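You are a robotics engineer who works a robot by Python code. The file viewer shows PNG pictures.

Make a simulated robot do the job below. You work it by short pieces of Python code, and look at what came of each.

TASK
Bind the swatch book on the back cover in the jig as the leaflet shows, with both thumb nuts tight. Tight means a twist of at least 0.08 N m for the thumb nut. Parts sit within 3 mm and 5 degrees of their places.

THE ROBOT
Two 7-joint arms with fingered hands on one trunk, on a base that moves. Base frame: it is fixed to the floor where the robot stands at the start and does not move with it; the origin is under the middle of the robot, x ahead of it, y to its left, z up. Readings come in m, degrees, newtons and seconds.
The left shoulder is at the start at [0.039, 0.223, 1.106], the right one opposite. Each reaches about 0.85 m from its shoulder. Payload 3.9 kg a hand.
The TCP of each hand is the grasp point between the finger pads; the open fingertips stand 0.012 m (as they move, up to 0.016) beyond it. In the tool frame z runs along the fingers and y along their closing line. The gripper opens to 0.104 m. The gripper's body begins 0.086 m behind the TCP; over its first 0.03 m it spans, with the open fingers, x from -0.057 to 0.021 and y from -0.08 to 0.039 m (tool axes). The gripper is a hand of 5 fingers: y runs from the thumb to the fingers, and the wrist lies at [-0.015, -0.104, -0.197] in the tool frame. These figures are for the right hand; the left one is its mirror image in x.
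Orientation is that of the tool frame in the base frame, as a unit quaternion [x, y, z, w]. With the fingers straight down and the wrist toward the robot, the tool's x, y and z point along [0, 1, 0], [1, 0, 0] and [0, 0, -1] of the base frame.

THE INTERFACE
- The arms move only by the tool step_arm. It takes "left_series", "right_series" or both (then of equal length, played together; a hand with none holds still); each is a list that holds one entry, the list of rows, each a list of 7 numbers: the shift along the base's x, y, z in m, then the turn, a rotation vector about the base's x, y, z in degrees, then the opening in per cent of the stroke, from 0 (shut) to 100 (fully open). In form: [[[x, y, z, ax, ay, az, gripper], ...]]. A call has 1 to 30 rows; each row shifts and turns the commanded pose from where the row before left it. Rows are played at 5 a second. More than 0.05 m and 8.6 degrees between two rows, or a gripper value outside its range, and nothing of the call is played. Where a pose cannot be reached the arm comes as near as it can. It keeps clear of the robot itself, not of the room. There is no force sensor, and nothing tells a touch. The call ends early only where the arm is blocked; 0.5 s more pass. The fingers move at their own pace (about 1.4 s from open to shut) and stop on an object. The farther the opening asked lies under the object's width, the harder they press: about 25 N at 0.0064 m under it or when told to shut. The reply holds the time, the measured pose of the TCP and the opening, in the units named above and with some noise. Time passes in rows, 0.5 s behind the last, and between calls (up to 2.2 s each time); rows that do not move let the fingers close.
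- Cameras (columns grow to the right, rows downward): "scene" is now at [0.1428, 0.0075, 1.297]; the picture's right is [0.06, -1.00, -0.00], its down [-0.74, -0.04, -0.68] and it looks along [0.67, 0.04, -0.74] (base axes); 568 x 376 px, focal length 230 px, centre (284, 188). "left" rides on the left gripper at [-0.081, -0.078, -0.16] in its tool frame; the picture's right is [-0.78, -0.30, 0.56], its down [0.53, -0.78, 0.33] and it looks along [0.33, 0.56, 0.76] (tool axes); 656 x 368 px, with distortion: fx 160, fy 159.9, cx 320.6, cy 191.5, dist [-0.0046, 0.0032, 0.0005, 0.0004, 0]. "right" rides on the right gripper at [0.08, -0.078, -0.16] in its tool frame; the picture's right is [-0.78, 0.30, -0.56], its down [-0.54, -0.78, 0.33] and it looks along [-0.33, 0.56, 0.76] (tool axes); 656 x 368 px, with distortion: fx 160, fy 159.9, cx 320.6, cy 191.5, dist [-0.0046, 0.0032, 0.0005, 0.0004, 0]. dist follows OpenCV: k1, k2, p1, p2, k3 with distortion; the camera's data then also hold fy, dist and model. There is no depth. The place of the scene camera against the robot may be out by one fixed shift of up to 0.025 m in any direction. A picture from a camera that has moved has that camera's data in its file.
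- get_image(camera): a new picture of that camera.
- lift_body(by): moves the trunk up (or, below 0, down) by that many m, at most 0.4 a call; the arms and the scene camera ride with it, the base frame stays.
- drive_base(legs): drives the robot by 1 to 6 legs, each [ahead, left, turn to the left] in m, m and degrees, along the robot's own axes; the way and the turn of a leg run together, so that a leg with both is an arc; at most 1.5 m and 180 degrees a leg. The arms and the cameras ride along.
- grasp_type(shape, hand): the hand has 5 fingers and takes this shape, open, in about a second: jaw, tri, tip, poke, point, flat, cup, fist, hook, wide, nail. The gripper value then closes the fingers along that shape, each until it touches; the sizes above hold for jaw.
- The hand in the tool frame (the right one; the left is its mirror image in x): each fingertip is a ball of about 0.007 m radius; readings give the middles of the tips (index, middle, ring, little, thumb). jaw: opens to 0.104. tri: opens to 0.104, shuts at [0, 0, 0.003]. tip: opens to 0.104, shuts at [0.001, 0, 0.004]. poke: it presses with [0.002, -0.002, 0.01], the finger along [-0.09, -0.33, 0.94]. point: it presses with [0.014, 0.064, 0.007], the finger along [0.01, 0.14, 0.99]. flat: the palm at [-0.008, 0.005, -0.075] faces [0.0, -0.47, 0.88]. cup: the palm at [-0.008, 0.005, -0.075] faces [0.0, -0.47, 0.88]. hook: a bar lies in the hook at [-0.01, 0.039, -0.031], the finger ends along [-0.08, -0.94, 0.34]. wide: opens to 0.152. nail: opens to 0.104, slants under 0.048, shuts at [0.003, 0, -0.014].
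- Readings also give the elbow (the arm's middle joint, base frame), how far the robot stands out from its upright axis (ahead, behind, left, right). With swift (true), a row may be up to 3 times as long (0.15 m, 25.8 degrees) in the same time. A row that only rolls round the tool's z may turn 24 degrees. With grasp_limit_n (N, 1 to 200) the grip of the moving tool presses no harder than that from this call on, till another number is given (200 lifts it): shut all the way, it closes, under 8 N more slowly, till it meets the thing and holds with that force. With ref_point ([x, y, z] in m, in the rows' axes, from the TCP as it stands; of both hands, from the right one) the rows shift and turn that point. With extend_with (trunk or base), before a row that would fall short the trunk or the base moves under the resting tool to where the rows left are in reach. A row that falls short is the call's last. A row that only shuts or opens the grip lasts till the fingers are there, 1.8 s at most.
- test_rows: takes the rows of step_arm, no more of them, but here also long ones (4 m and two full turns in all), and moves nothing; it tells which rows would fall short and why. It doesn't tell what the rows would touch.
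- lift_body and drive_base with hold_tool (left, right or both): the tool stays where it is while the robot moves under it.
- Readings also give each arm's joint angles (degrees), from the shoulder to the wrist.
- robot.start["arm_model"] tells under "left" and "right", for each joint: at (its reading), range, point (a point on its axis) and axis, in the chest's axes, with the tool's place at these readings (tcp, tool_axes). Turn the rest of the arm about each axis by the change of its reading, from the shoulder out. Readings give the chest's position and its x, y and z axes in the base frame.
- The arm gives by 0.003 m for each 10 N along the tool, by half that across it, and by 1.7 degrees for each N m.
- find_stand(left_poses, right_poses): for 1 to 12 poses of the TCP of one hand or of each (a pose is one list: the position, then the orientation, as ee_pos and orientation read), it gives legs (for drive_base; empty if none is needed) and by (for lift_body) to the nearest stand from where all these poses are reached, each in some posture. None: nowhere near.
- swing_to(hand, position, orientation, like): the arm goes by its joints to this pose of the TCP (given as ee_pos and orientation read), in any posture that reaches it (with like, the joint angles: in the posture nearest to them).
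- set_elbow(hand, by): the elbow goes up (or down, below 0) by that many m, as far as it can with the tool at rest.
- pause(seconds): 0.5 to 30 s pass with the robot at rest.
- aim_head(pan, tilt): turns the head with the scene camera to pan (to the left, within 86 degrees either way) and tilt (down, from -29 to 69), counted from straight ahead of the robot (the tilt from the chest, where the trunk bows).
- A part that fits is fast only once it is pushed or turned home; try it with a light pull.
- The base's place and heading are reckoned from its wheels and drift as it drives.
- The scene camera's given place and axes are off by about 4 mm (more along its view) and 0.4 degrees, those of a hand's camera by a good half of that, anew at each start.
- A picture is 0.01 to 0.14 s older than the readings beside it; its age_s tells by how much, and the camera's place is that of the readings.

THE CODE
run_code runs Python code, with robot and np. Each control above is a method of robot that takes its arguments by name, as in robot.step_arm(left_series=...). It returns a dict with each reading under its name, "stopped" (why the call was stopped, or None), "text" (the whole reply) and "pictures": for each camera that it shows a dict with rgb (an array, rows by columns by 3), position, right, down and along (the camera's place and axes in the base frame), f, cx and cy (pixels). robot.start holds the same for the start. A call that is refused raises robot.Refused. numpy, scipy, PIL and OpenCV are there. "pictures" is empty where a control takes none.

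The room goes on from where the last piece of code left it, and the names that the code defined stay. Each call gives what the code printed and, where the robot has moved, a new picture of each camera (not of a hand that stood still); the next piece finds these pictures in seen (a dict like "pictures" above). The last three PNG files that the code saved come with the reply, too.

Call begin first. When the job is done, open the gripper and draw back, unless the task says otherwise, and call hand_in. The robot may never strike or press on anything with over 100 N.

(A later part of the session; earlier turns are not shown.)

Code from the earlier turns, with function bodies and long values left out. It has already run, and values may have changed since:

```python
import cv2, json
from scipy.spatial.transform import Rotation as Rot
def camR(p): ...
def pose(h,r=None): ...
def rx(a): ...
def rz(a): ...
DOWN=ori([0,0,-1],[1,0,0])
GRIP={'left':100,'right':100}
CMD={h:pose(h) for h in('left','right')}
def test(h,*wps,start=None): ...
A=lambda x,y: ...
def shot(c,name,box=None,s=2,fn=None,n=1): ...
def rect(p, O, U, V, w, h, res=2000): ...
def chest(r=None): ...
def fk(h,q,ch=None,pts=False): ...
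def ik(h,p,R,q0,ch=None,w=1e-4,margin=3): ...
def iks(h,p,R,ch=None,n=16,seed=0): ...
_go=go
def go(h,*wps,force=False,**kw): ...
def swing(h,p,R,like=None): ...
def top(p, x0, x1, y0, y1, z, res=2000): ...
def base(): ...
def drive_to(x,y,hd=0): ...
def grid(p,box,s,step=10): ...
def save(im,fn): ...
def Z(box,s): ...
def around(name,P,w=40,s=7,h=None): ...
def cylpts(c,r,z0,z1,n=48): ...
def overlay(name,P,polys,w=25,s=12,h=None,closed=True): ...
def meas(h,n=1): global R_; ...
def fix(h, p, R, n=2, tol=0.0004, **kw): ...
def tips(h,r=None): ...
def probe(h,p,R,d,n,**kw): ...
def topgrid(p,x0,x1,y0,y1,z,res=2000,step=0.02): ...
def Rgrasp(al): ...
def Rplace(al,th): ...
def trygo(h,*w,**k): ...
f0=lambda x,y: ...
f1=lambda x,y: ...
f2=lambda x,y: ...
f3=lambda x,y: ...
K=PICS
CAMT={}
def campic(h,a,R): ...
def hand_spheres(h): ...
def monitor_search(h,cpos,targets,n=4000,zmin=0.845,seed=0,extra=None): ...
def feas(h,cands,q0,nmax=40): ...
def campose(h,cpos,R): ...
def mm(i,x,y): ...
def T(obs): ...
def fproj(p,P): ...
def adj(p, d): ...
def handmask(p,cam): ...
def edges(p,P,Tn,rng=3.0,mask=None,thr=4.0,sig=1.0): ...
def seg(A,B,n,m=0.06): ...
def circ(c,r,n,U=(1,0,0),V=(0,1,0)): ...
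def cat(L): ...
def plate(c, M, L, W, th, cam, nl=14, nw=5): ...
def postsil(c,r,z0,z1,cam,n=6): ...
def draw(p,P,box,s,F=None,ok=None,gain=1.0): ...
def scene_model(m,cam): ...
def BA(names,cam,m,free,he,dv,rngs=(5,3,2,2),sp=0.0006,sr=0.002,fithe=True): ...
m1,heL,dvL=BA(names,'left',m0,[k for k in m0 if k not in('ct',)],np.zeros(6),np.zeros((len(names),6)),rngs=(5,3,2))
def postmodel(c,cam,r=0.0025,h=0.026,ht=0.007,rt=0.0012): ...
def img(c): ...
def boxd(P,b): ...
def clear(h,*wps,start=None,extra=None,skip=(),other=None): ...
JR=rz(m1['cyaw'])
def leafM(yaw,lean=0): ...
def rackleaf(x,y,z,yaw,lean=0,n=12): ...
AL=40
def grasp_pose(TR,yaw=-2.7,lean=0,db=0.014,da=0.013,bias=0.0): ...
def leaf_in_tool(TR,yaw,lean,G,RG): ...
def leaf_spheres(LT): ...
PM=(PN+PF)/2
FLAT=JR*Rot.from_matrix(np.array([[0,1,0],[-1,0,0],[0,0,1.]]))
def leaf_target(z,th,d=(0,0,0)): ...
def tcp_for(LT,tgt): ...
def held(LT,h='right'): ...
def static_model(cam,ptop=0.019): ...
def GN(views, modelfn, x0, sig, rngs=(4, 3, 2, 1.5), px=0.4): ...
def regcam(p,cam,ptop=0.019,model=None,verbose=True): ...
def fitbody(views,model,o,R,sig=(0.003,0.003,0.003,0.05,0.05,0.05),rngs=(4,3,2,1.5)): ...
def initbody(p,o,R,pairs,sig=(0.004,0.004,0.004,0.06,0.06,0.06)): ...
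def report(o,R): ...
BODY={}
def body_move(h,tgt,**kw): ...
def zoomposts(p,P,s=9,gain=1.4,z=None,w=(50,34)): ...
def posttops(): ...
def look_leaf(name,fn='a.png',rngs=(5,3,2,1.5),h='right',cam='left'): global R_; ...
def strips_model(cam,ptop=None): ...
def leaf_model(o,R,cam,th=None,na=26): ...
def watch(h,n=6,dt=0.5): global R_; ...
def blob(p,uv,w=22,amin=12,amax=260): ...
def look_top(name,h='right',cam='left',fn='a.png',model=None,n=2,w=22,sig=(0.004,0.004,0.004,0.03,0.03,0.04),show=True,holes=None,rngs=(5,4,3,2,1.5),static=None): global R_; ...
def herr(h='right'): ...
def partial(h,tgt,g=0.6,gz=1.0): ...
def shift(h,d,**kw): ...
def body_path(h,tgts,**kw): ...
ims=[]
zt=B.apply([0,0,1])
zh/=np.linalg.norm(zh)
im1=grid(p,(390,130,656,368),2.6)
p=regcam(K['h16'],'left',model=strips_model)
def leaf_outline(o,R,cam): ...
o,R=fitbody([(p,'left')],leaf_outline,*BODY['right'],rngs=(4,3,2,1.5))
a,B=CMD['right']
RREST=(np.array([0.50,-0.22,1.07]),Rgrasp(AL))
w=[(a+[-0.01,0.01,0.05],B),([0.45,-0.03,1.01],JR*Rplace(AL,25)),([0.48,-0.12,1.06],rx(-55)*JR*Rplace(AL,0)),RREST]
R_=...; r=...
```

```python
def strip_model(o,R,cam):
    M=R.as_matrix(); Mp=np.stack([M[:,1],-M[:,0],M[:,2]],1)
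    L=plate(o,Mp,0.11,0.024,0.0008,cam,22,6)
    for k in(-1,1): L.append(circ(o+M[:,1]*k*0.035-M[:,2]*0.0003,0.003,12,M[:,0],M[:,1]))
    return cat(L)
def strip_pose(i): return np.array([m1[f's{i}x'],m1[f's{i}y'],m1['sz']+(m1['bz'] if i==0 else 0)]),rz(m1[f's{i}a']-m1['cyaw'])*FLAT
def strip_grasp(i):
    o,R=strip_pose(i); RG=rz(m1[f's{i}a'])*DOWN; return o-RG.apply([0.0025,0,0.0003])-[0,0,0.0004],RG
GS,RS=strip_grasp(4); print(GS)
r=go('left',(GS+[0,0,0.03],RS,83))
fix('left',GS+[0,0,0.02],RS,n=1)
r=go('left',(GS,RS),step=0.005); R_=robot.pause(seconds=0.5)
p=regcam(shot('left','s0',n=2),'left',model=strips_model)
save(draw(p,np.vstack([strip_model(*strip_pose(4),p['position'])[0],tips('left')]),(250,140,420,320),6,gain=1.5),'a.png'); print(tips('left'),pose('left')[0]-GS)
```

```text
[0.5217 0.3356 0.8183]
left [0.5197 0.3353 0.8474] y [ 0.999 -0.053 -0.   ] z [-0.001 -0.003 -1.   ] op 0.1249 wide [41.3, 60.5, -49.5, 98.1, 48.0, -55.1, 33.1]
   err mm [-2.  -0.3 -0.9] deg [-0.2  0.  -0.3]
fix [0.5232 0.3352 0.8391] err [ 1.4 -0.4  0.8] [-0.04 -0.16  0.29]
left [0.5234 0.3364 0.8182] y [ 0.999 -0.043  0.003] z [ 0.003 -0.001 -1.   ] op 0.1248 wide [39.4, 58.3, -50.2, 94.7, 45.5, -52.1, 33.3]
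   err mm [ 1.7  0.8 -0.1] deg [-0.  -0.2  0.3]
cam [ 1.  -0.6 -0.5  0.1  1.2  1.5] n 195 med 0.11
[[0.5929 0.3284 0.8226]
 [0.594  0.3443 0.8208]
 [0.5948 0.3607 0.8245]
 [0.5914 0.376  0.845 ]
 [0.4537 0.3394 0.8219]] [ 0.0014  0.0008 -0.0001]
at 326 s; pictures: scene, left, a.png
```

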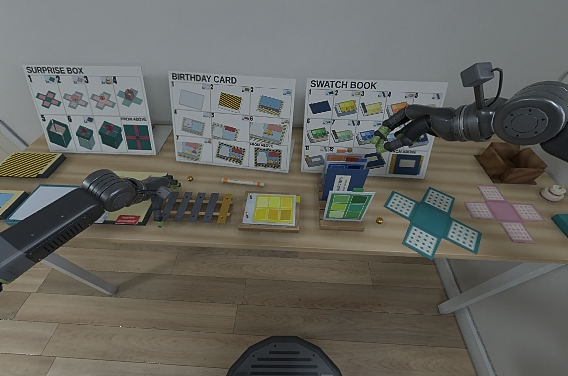

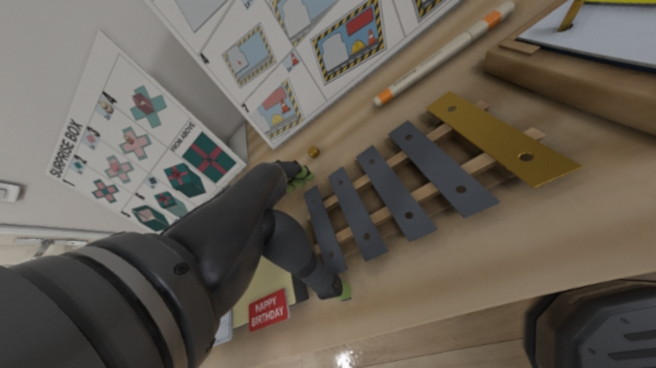

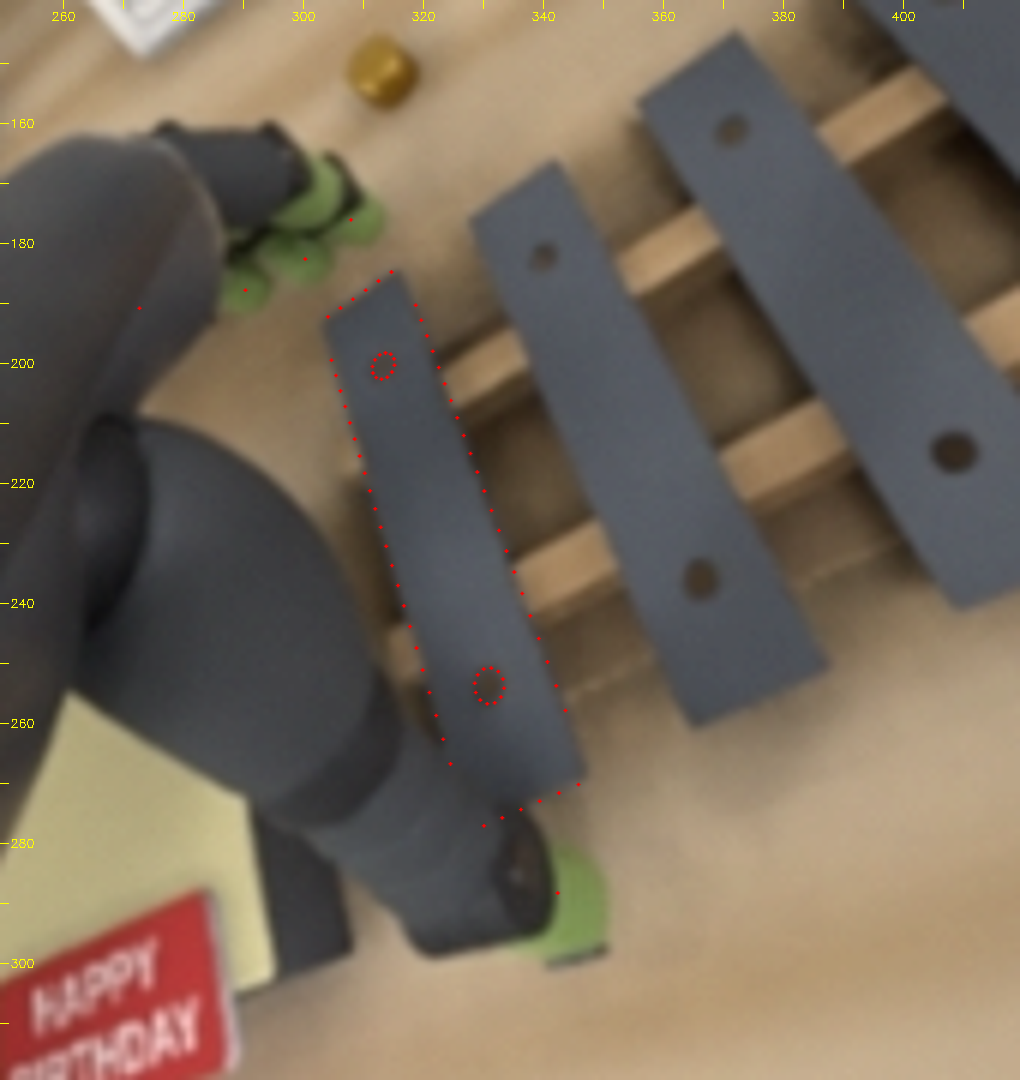

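```python
def cam_tcp(p,h):
    t,M=CAMT[h]; R=Rot.from_matrix(camR(p)@M.T); return p['position']-R.apply(t),R
a,B=cam_tcp(p,'left'); print(a-GS,(B*RS.inv()).as_rotvec(degrees=True))
r=go('left',(GS+[-0.001,-0.0005,-0.0003],RS,77),(None,None,69),grasp_limit_n=6); watch('left',3)
p=regcam(shot('left','s1',n=2),'left',model=strips_model)
im1=draw(p,np.vstack([strip_model(*strip_pose(4),p['position'])[0],tips('left')]),(270,150,390,310),6,gain=1.5)
a,B=CMD['left']; r=go('left',(a+[0,0,0.01],B),step=0.003); watch('left',3)
STRIPS=[0,1,2,3]
p=regcam(shot('left','s2',n=2),'left',model=strips_model); o,R=strip_pose(4)
o,R=fitbody([(p,'left_strip')if False else (p,np.zeros((368,656),np.uint8))],strip_model,o+[0,0,0.01],R); print(o-strip_pose(4)[0],(R*strip_pose(4)[1].inv()).as_rotvec(degrees=True))
save(np.hstack([im1,draw(p,np.vstack([strip_model(o,R,p['position'])[0],tips('left')]),(270,150,390,310),6,gain=1.5)]),'a.png')
```

```text
[0.0023 0.0004 0.0019] [-0.0343  0.1066  0.2438]
left [0.5224 0.3338 0.8202] y [ 0.999 -0.043  0.003] z [ 0.003 -0.001 -1.   ] op 0.1083 wide [39.3, 58.4, -50.2, 94.9, 45.3, -52.3, 33.5]
   err mm [ 1.7 -1.3  2.2] deg [-0.  -0.2  0.3]
[ -5.7  59.8   1.7  11.4  61.9   1.7  -0.5 -59.7   0.1] 0.1062
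[ -6.   61.3   2.2  11.4  61.9   1.7  -0.5 -59.7   0.1] 0.1062
[ -6.   61.3   2.2  11.4  61.9   1.7  -0.5 -59.7   0.1] 0.1062
cam [-0.9  0.2  0.2 -0.3  0.2  1.1] n 194 med 0.13
left [0.5228 0.3364 0.8294] y [ 0.999 -0.043  0.002] z [ 0.002 -0.003 -1.   ] op 0.1008 wide [39.9, 59.0, -49.8, 95.8, 46.1, -53.3, 33.4]
   err mm [2.1 1.3 1.4] deg [-0.2 -0.1  0.3]
[ -5.9  54.3   4.3  10.6  59.8   3.9   0.8 -60.2   0.8] 0.1033
[ -5.9  54.3   4.3  10.6  59.8   3.9   0.8 -60.2   0.8] 0.1034
[ -5.9  54.3   4.3  10.6  59.8   3.9   0.8 -60.2   0.8] 0.1034
cam [-1.3  0.4 -0.9 -0.1 -0.7  0.2] n 192 med 0.12
body n 55 med 0.17 sd mm [0.54 0.72 1.49] deg [0.97 1.02 0.6 ]
[ 0.0003 -0.0043  0.0099] [-7.191   1.9256 -1.2192]
at 332 s; pictures: scene, left, a.png
```

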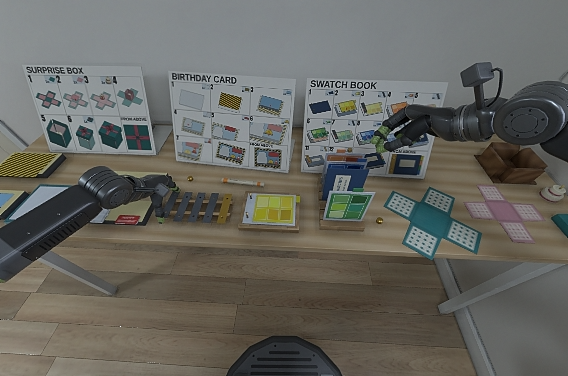

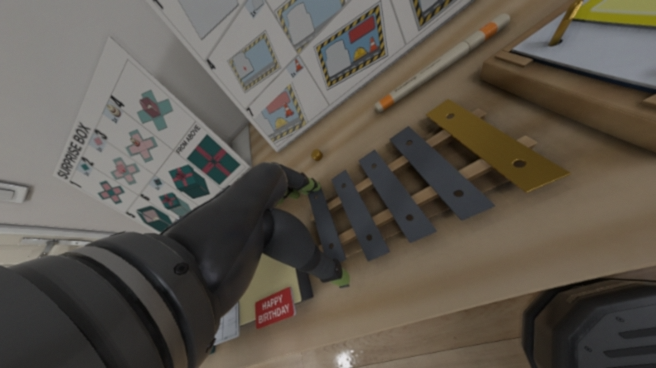

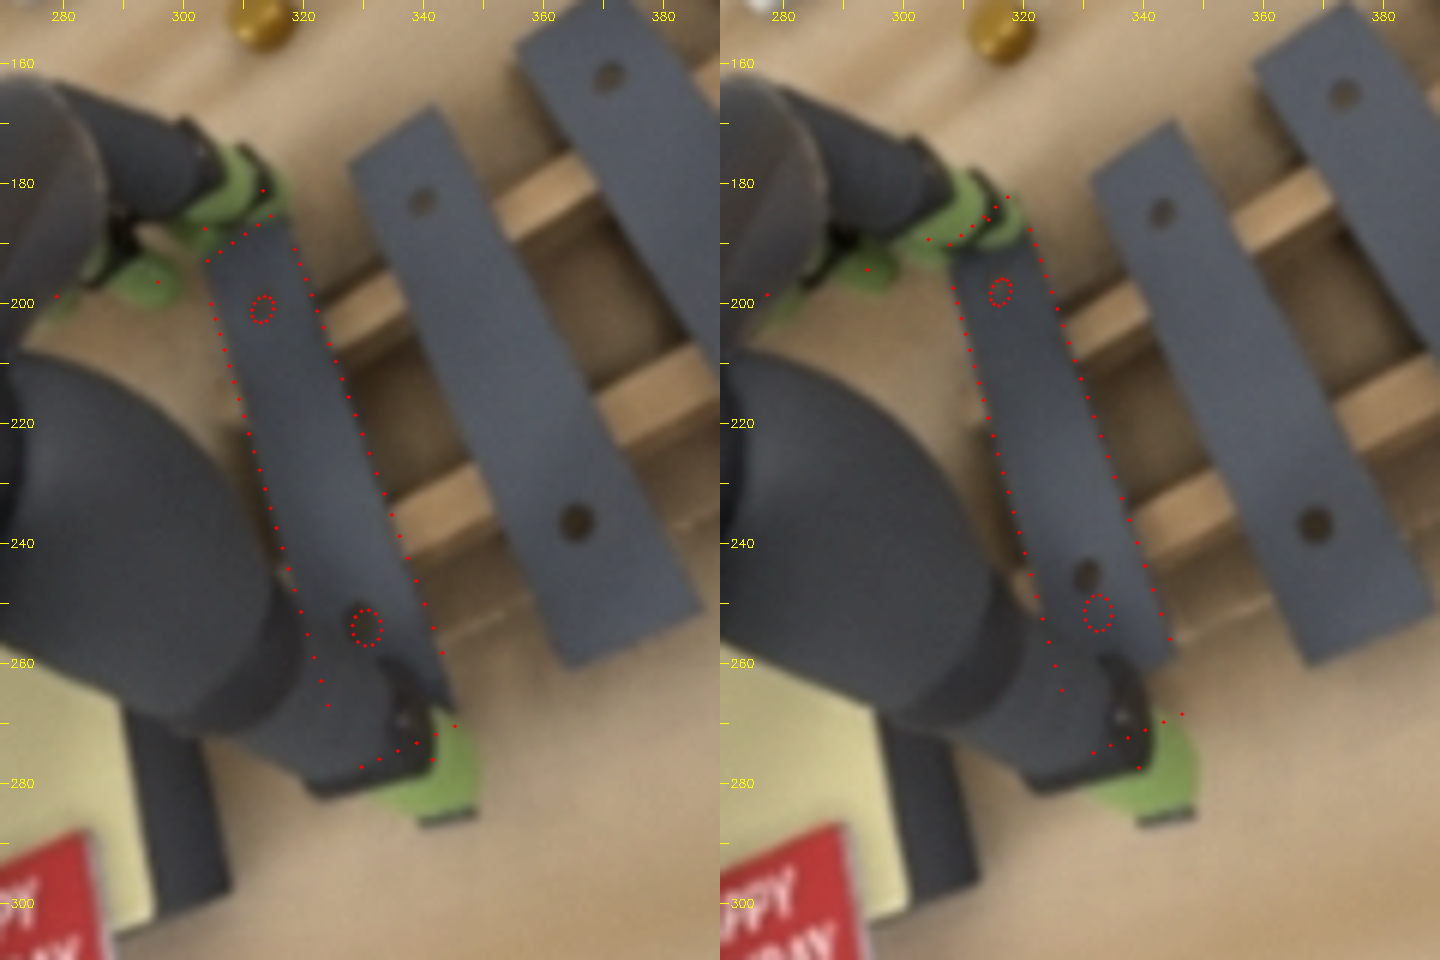

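```python
a,B=CMD['left']; r=go('left',(a+[0,0,0.008],B),(None,None,84),(a+[0,0.01,0.02],B))
R_=robot.pause(seconds=0.7)
def refit_strip(i,p,d=(0,0,0),rngs=(6,4,3,2,1.5)):
    o,R=strip_pose(i); o,R=fitbody([(p,np.zeros((368,656),np.uint8))],strip_model,o+d,R,sig=(0.005,0.005,0.0001,0.001,0.001,0.05),rngs=rngs)
    m1[f's{i}x'],m1[f's{i}y']=o[:2]; m1[f's{i}a']=m1['cyaw']+(R*FLAT.inv()).as_rotvec(degrees=True)[2]; print(i,o,m1[f's{i}a'])
p=regcam(shot('left','s3',n=3),'left',model=strips_model); refit_strip(4,p,(0.003,0,0))
save(draw(p,np.vstack([strip_model(*strip_pose(4),p['position'])[0],tips('left')]),(270,140,420,310),6,gain=1.5),'a.png')
```

```text
left [0.5228 0.3459 0.8485] y [ 0.999 -0.043  0.002] z [ 0.002 -0.003 -1.   ] op 0.1279 wide [42.1, 61.1, -50.2, 96.5, 49.3, -54.1, 32.1]
   err mm [2.  0.8 0.5] deg [-0.2 -0.1  0.3]
cam [-0.4  0.1 -0.3  1.  -0.8  1.5] n 194 med 0.12
body n 80 med 0.18 sd mm [0.13 0.1  0.1 ] deg [0.06 0.06 0.18]
4 [0.5317 0.3377 0.8184] -3.739653542752478
at 334 s; pictures: scene, left, a.png
```

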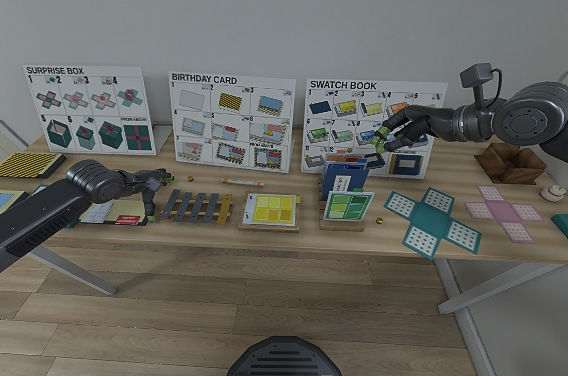

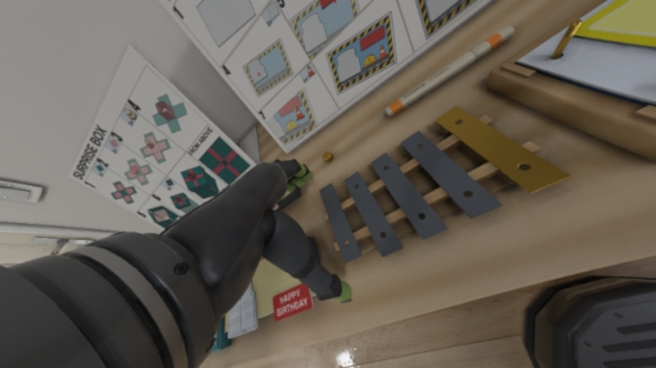

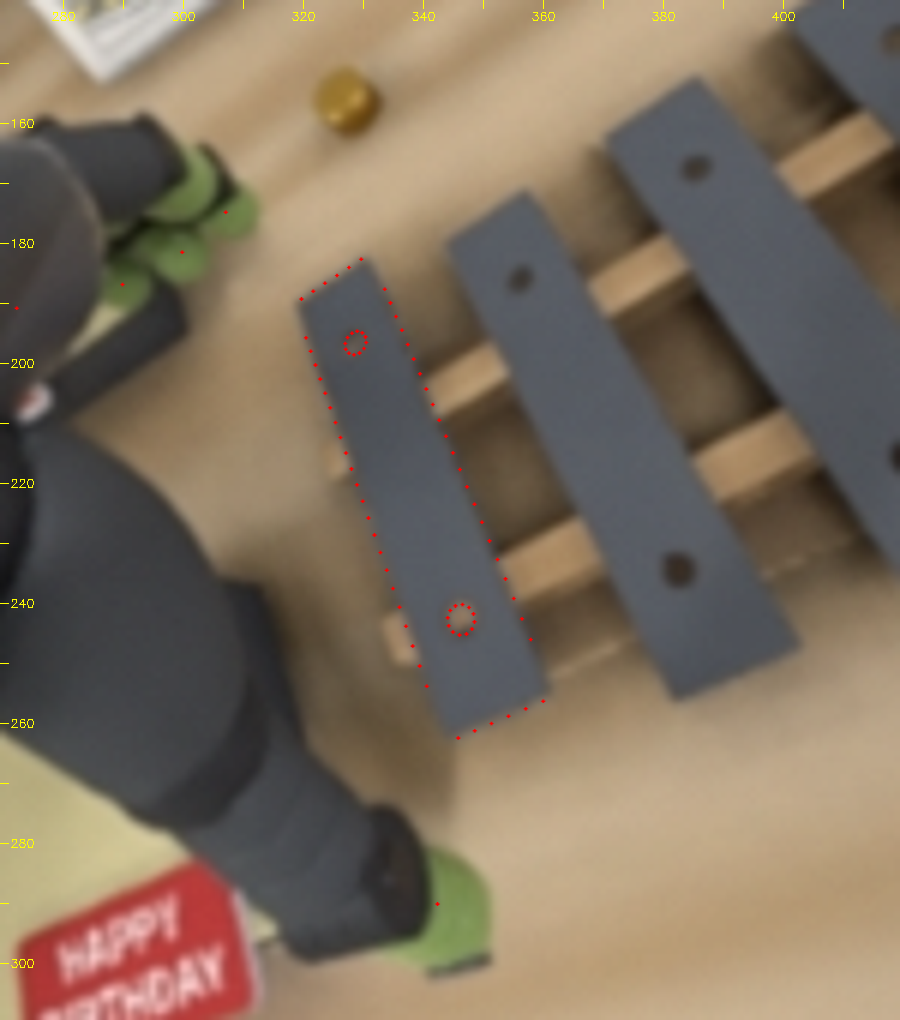

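```python
def camfix(h,tgt,name='cf',model=None,g=1.0):
    global R_
    R_=robot.pause(seconds=0.5)
    p=regcam(shot(h,name,n=2),h,model=model or strips_model); a,B=cam_tcp(p,h); print('cam tcp err',((a-tgt[0])*1000).round(1),(B*tgt[1].inv()).as_rotvec(degrees=True).round(1))
    CMD[h]=(tgt[0]+(a-tgt[0])*g,Rot.from_rotvec((B*tgt[1].inv()).as_rotvec()*g)*tgt[1]); return p
def strip_grasp(i,deep=0.004):
    o,R=strip_pose(i); RG=rz(m1[f's{i}a'])*DOWN; return o-RG.apply([0.0025,0,0.0003])-[0,0,0.0004+deep],RG
GS,RS=strip_grasp(4)
r=go('left',(GS+[0,0,0.02],RS,82),(GS+[0,0,0.006],RS),step=0.01)
camfix('left',(GS+[0,0,0.006],RS))
r=go('left',(GS,RS),step=0.003)
camfix('left',(GS,RS),g=0.6)
r=go('left',(GS,RS,77),(None,None,70.5),grasp_limit_n=5); watch('left',3)
p=regcam(shot('left','s1',n=2),'left',model=strips_model); print(cam_tcp(p,'left')[0]-GS)
im1=draw(p,np.vstack([strip_model(*strip_pose(4),p['position'])[0],tips('left')]),(270,150,390,310),6,gain=1.5)
a,B=CMD['left']; r=go('left',(a+[0,0,0.006],B),step=0.002); watch('left',3)
p=regcam(shot('left','s2',n=2),'left',model=strips_model); o,R=strip_pose(4)
save(np.hstack([im1,draw(p,np.vstack([strip_model(o+[0,0,0.006],R,p['position'])[0],tips('left')]),(270,150,390,310),6,gain=1.5)]),'a.png')
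```

```text
left [0.5321 0.3361 0.82  ] y [ 0.998 -0.065 -0.003] z [-0.003 -0.002 -1.   ] op 0.1236 wide [41.4, 57.3, -51.3, 92.2, 47.4, -51.6, 30.4]
   err mm [ 0.6  0.9 -0.3] deg [-0.1  0.2  0. ]
cam [ 0.4 -0.6  1.3  0.2 -0.4  0.3] n 192 med 0.13
cam tcp err [2.7 0.2 1.5] [-0.1  0.2  0.1]
left [0.5306 0.3355 0.8132] y [ 0.998 -0.063  0.007] z [ 0.007 -0.003 -1.   ] op 0.1236 wide [40.2, 57.3, -51.4, 92.2, 46.2, -50.2, 31.2]
   err mm [-1.   0.3 -1.1] deg [-0.2 -0.4  0.1]
cam [-0.5 -1.1  0.8  0.6 -0.8  0.3] n 191 med 0.12
cam tcp err [-0.1  0.2 -0.5] [-0.1 -0.2  0.1]
left [0.5322 0.336  0.8148] y [ 0.998 -0.063  0.007] z [ 0.007 -0.003 -1.   ] op 0.1109 wide [40.2, 57.4, -51.3, 92.4, 46.2, -50.3, 31.3]
   err mm [0.7 0.8 0.5] deg [-0.2 -0.4  0.1]
[ -5.8  62.4   0.8  10.8  60.4   3.1  -0.7 -60.3  -0.3] 0.1109
[ -5.8  62.4   0.8  10.8  60.4   3.1  -0.7 -60.3  -0.3] 0.1109
[ -7.3  61.5   1.1  10.8  60.4   3.1   0.7 -61.3   0.1] 0.1112
cam [-0.5 -0.2  1.3  0.9 -0.9  0.7] n 190 med 0.12
[-0.0004  0.0002  0.0009]
left [0.5303 0.3355 0.8191] y [ 0.998 -0.063  0.007] z [ 0.007 -0.003 -1.   ] op 0.11 wide [40.5, 57.7, -51.1, 93.0, 46.6, -51.0, 31.3]
   err mm [-1.3  0.3 -1.2] deg [-0.2 -0.4  0.1]
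[ -5.8  60.6   0.9  10.8  60.4   3.1  -0.4 -61.4   0.1] 0.1098
[ -6.1  62.5   2.   10.8  60.4   3.1   0.8 -60.8   0.3] 0.109
[ -5.9  59.8   2.3  10.8  60.4   3.1   0.9 -61.1   0.3] 0.109
cam [-0.3 -0.3 -0.3 -0.6  0.2  1.4] n 192 med 0.11
at 343 s; pictures: scene, left, a.png
```

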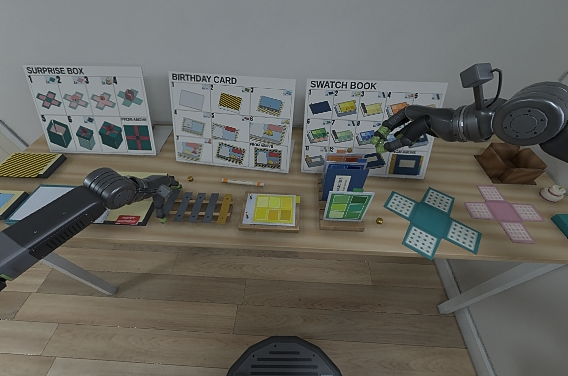

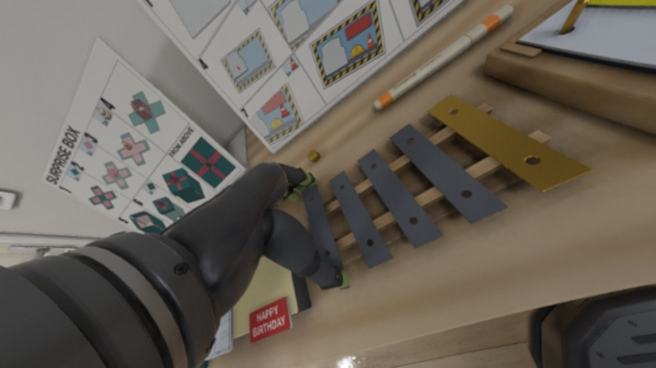

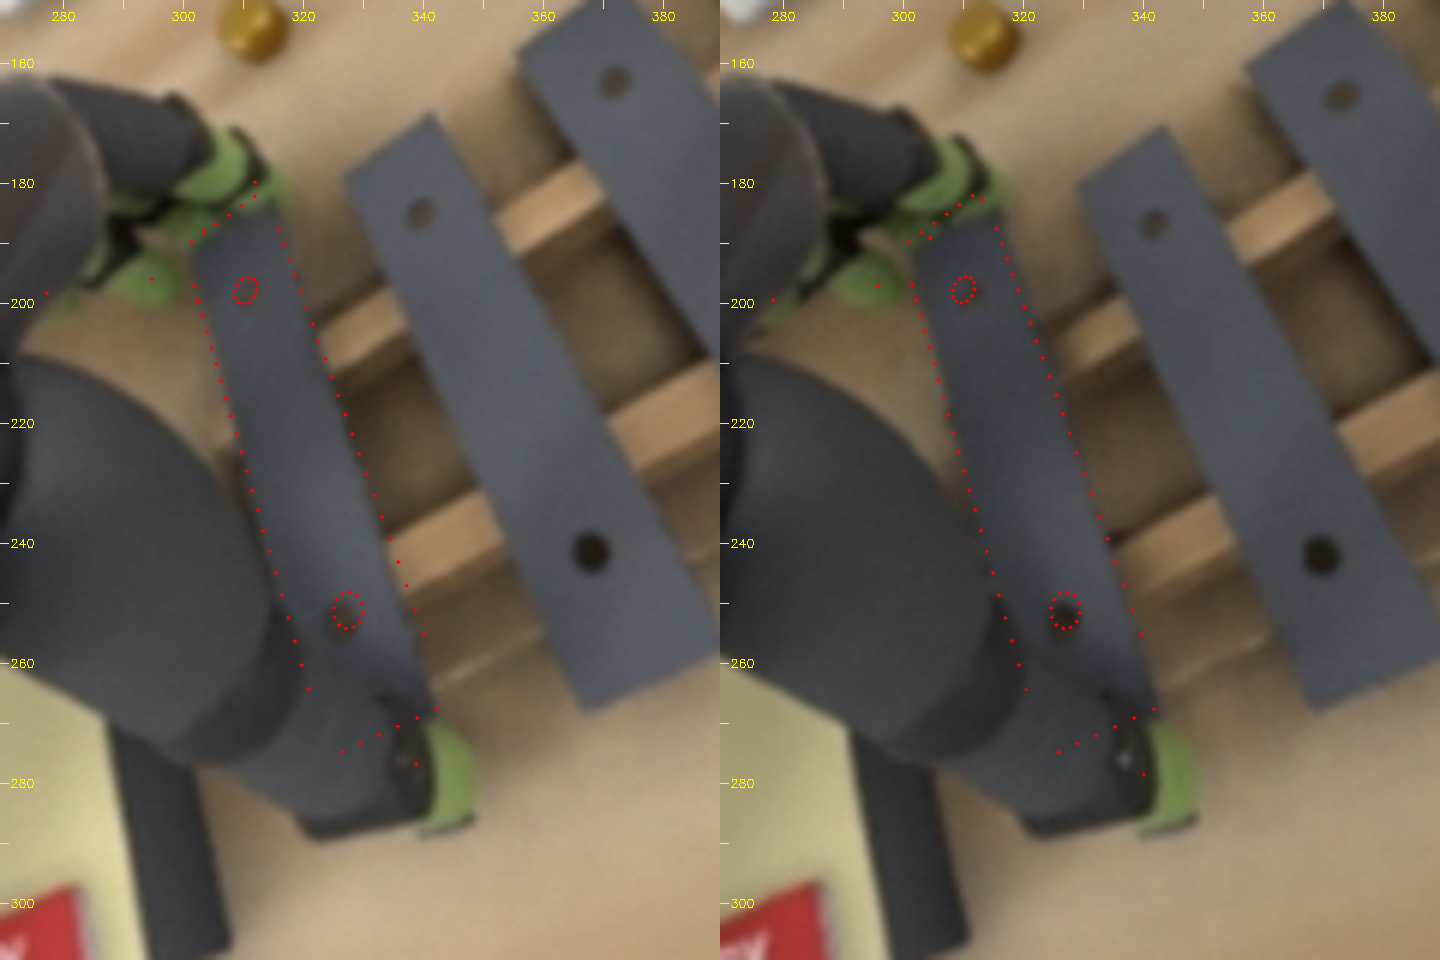

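```python
def thumbmask(cam='left'):
    m=np.zeros((368,656),np.uint8)
    cv2.fillPoly(m,[np.array([(0,260),(150,228),(250,155),(300,160),(316,172),(319,183),(300,193),(288,205),(305,222),(318,250),(330,262),(342,266),(352,275),(350,295),(310,295),(260,268),(225,330),(200,368),(0,368)])],1); return m
SM=thumbmask()
BODY['left']=(o+[-0.001,0,0.006],R)
for i in range(5):
    R_=robot.pause(seconds=1); p=img('left'); p=regcam(p,'left',model=strips_model,verbose=False)
    o1,R1=fitbody([(p,SM)],strip_model,*BODY['left'],sig=(0.003,0.003,0.002,0.1,0.03,0.03),rngs=(3,2,1.5)); a,B=cam_tcp(p,'left')
    print(B.inv().apply(o1-a)*1000,(R1*R.inv()).as_rotvec(degrees=True).round(1),(np.array(R_['left_fingertips'])[[0,1,4]]*1000).ravel())
save(draw(p,np.vstack([strip_model(o1,R1,p['position'])[0]]),(270,150,390,310),6,gain=1.7),'a.png')
```

```text
body n 55 med 0.25 sd mm [0.62 0.65 1.31] deg [1.6  1.04 0.49]
[ 2.5246 -1.869  -2.8381] [ 6.   0.5 -1.6] [ -5.9  59.8   2.3  11.3  59.4   3.3   1.5 -61.2   1.1]
body n 58 med 0.16 sd mm [0.55 0.62 1.24] deg [1.69 1.   0.46]
[ 2.2705 -1.5559 -3.888 ] [ 8.5  1.4 -1.4] [ -5.9  59.8   2.3  10.1  60.    2.3   0.7 -60.9   0.4]
body n 56 med 0.15 sd mm [0.54 0.62 1.23] deg [1.66 1.03 0.48]
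[ 2.6404 -2.1371 -3.1829] [ 7.4  0.4 -1.3] [ -6.2  60.9   2.1  11.4  60.    3.1  -0.7 -62.1   0.3]
body n 55 med 0.14 sd mm [0.59 0.63 1.28] deg [1.83 1.02 0.45]
[ 2.0677 -1.9575 -3.9139] [ 9.6  1.1 -1.2] [ -6.2  60.9   2.1   9.9  59.3   4.1   0.7 -61.5   0.7]
body n 54 med 0.2 sd mm [0.59 0.65 1.32] deg [2.03 1.02 0.45]
[ 2.8985 -2.2965 -2.7062] [11.7  2.4 -1.2] [ -6.2  60.9   2.1   9.9  60.6   2.2  -0.2 -61.5   0.2]
at 348 s; pictures: scene, a.png
```

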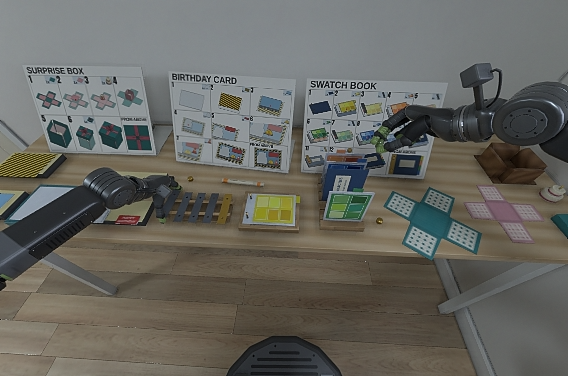

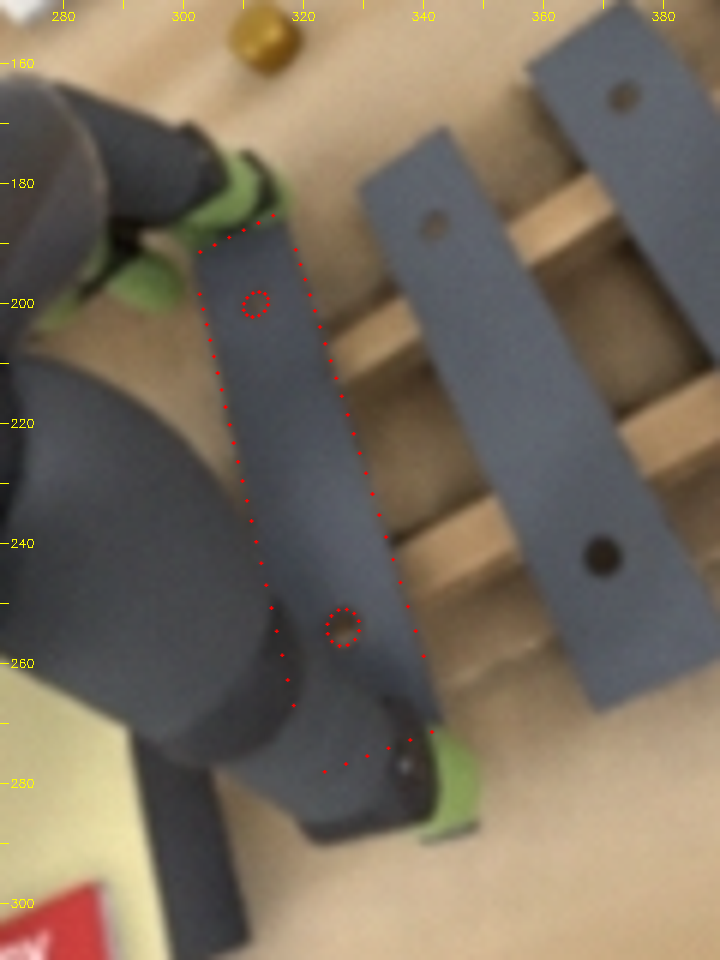

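```python
def watchstrip(n=5,dt=1):
    global R_,p
    for i in range(n):
        R_=robot.pause(seconds=dt); p=img('left'); p=regcam(p,'left',model=strips_model,verbose=False)
        import io,contextlib
        with contextlib.redirect_stdout(io.StringIO()): o1,R1=fitbody([(p,SM)],strip_model,*BODY['left'],sig=(0.003,0.003,0.002,0.1,0.03,0.03),rngs=(3,2,1.5))
        a,B=cam_tcp(p,'left')
        print((B.inv().apply(o1-a)*1000).round(1),(R1*FLAT.inv()).as_rotvec(degrees=True).round(1),(np.array(R_['left_fingertips'])[[0,1,4]]*1000).ravel(),R_['left_opening'])
    save(draw(p,np.vstack([strip_model(o1,R1,p['position'])[0]]),(270,150,390,310),6,gain=1.7),'a.png'); return o1,R1
r=_go('left',(None,None,70.5),grasp_limit_n=200,quiet=True)
o1,R1=watchstrip(7,0.7)
```

```text
[ 2.4 -1.5 -3.9] [10.8  1.3 -2.5] [ -5.8  60.7   0.3   9.8  60.4   2.7   1.5 -60.6  -0.3] 0.1105
[ 2.5 -1.  -3.6] [11.8  1.  -2.2] [ -5.9  61.    2.   10.6  59.8   2.8   1.6 -59.8   0.5] 0.1079
[ 3.2 -2.1 -2.3] [12.3  1.6 -1.6] [ -6.4  59.5   2.   10.6  59.8   2.8   0.  -61.9   0. ] 0.1071
[ 3.2 -1.9 -3.2] [11.   1.7 -2.3] [ -6.   61.2   1.9  10.6  59.8   2.8   1.6 -62.3   0.4] 0.1081
[ 3.2 -2.2 -2.6] [11.9  2.2 -1.9] [ -5.3  59.2   2.1  10.6  59.8   2.8   1.6 -62.3   0.4] 0.1055
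[ 3.  -1.7 -2.7] [10.4  2.1 -1.5] [ -6.   61.2   1.7  10.5  60.5   3.   -0.7 -62.1  -0.4] 0.1076
[ 3.2 -2.3 -2.8] [11.8  1.4 -2.2] [ -5.6  59.8   2.5  11.6  59.9   2.9   0.8 -61.8   0.1] 0.1073
at 354 s; pictures: scene, a.png
```

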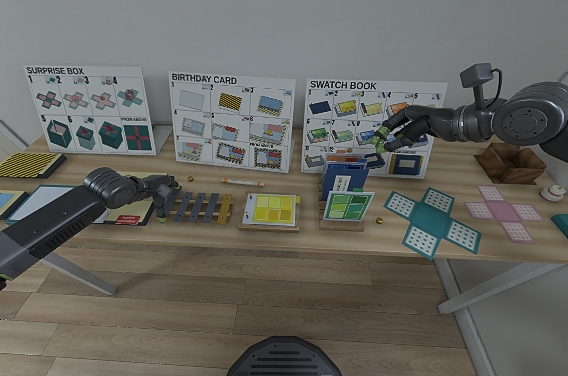

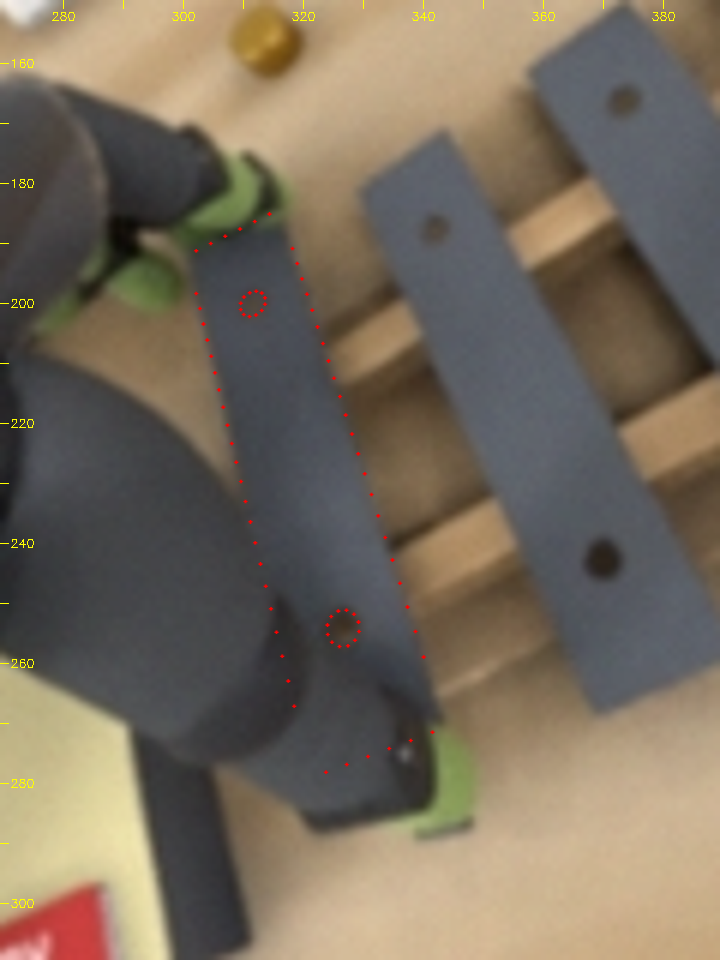

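```python
r=_go('left',(None,None,70.5),grasp_limit_n=2.5,quiet=True)
o1,R1=watchstrip(7,0.7)
```

```text
[ 3.2 -2.7 -2.9] [11.2  2.4 -1.5] [ -5.6  59.8   2.5  10.8  59.8   2.9   0.2 -63.1   0.4] 0.1074
[ 1.9 -0.8 -4.7] [ 7.9 -0.3 -2.8] [ -5.2  59.    2.9  10.9  59.5   3.2   1.1 -63.7  -0.5] 0.1055
[ 1.6 -0.6 -3.9] [-3.   0.  -2.4] [ -6.1  60.5   1.8  11.   59.8   3.5   0.3 -62.4   0.3] 0.1063
[ 1.5 -0.7 -3.9] [-2.7  0.2 -2.3] [ -6.1  60.5   1.8  11.1  60.9   3.5   0.3 -62.4   0.3] 0.1063
[ 2.  -0.7 -3.3] [-2.3  0.6 -2.3] [ -6.1  60.5   1.8  11.1  60.9   3.5   0.3 -62.4   0.3] 0.1063
[ 1.7 -0.7 -3.5] [-2.9  0.1 -2.5] [ -6.1  60.5   1.8  11.1  60.9   3.5   0.3 -62.4   0.3] 0.1063
[ 1.6 -0.7 -3.9] [-2.7  0.1 -2.7] [ -6.1  60.5   1.8  11.1  60.9   3.5   0.3 -62.4   0.3] 0.1063
at 359 s; pictures: scene, a.png
```

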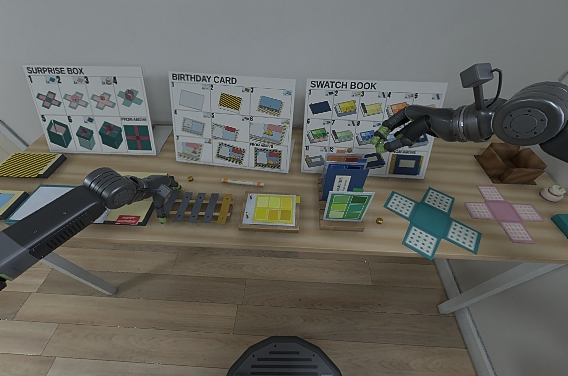

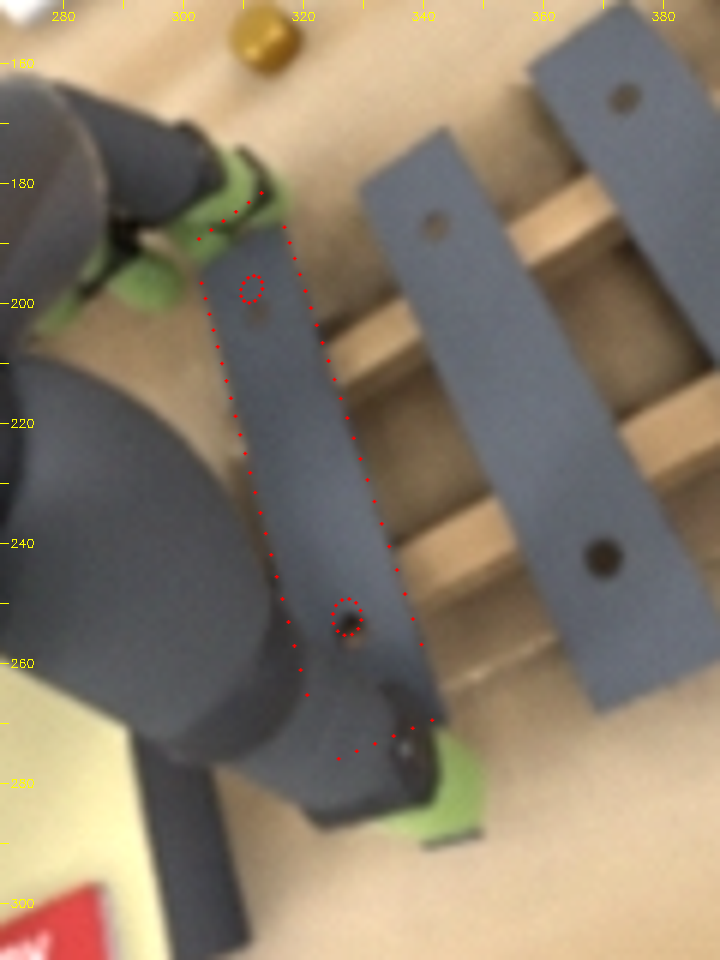

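```python
p0=regcam(shot('left','s4',n=2),'left',model=strips_model)
a,B=CMD['left']; r=go('left',(a+[0,0,0.005],B),step=0.002); watch('left',3)
p=regcam(shot('left','s5',n=2),'left',model=strips_model)
o,R=strip_pose(4)
save(np.hstack([draw(q,strip_model(o,R,q['position'])[0],(270,150,390,310),6,gain=1.7) for q in(p0,p)]),'a.png')
```

```text
cam [-0.3 -0.5 -0.2  0.4 -0.5  1.3] n 190 med 0.11
left [0.5293 0.335  0.824 ] y [ 0.998 -0.063  0.007] z [ 0.007 -0.003 -1.   ] op 0.1064 wide [40.9, 58.0, -50.9, 93.5, 47.0, -51.7, 31.2]
   err mm [-2.2 -0.2 -1.3] deg [-0.2 -0.4  0.1]
[ -6.1  60.5   1.8  11.1  60.9   3.5   0.3 -62.4   0.3] 0.1064
[ -6.1  60.5   1.8  11.1  60.9   3.5   0.3 -62.4   0.3] 0.1064
[ -6.1  60.5   1.8  11.1  60.9   3.5   0.3 -62.4   0.3] 0.1064
cam [ 0.6  1.1  0.3 -0.2 -0.   0.2] n 193 med 0.11
at 362 s; pictures: scene, left, a.png
```

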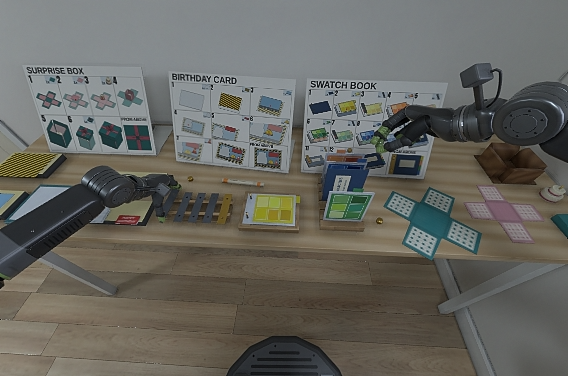

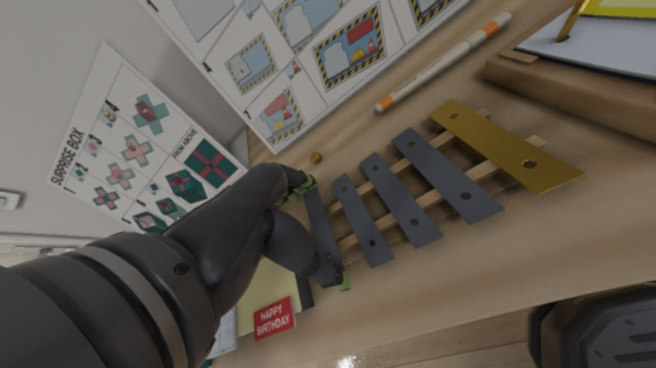

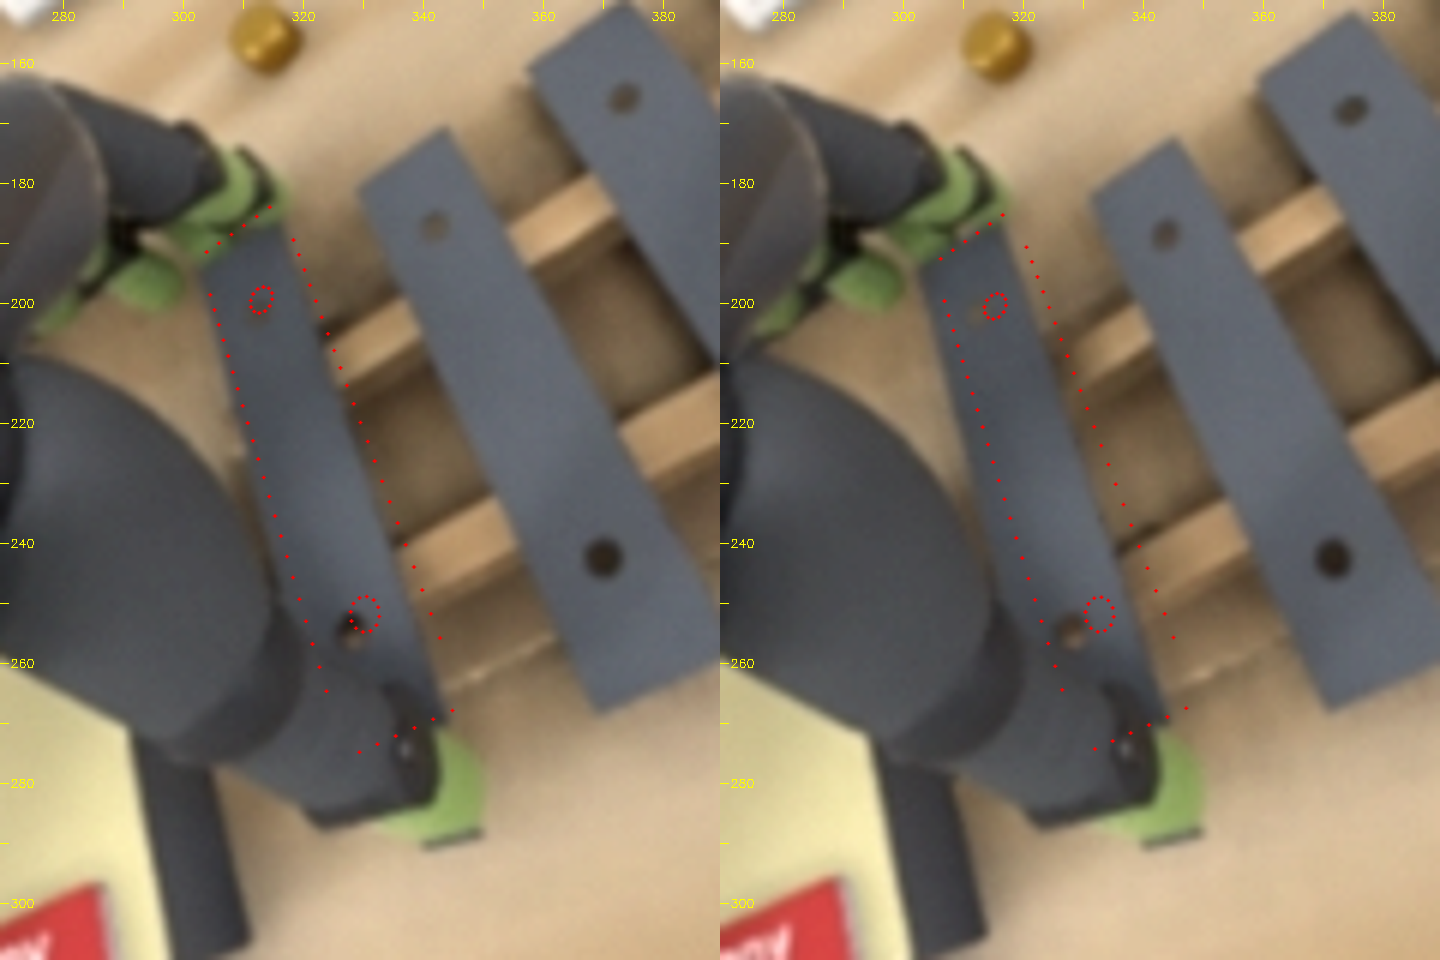

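```python
a,B=CMD['left']
RH=JR*DOWN
over=lambda z:np.array([PM[0],PM[1],z])-RH.apply([0.0025,-0.003,0])
r=go('left',(a+[0,0,0.044],B,None,0.006),(over(0.868),RH,None,0.015)); watch('left',2)
p=regcam(shot('left','s6',n=3),'left',model=strips_model)
a,B=cam_tcp(p,'left'); o=a+B.apply([0.0025,-0.003,0.0]); R=B*RH.inv()*FLAT
save(draw(p,np.vstack([strip_model(o,R,p['position'])[0],posttops(),p['static']]),(230,130,430,320),5.5,gain=1.5),'a.png')
```

```text
left [0.5119 0.0878 0.8665] y [ 0.999 -0.049  0.003] z [ 0.003  0.002 -1.   ] op 0.1064 wide [50.0, 30.0, -59.6, 104.6, 25.5, -82.9, 56.2]
   err mm [-1.3 -0.3 -1.5] deg [ 0.1 -0.2 -0. ]
[ -6.1  60.5   1.8  11.1  60.9   3.5   0.3 -62.4   0.3] 0.1064
[ -6.1  60.5   1.8  11.1  60.9   3.5   0.3 -62.4   0.3] 0.1064
cam [ 0.2  0.1 -0.   0.8  0.5  1. ] n 77 med 0.13
at 369 s; pictures: scene, left, a.png
```

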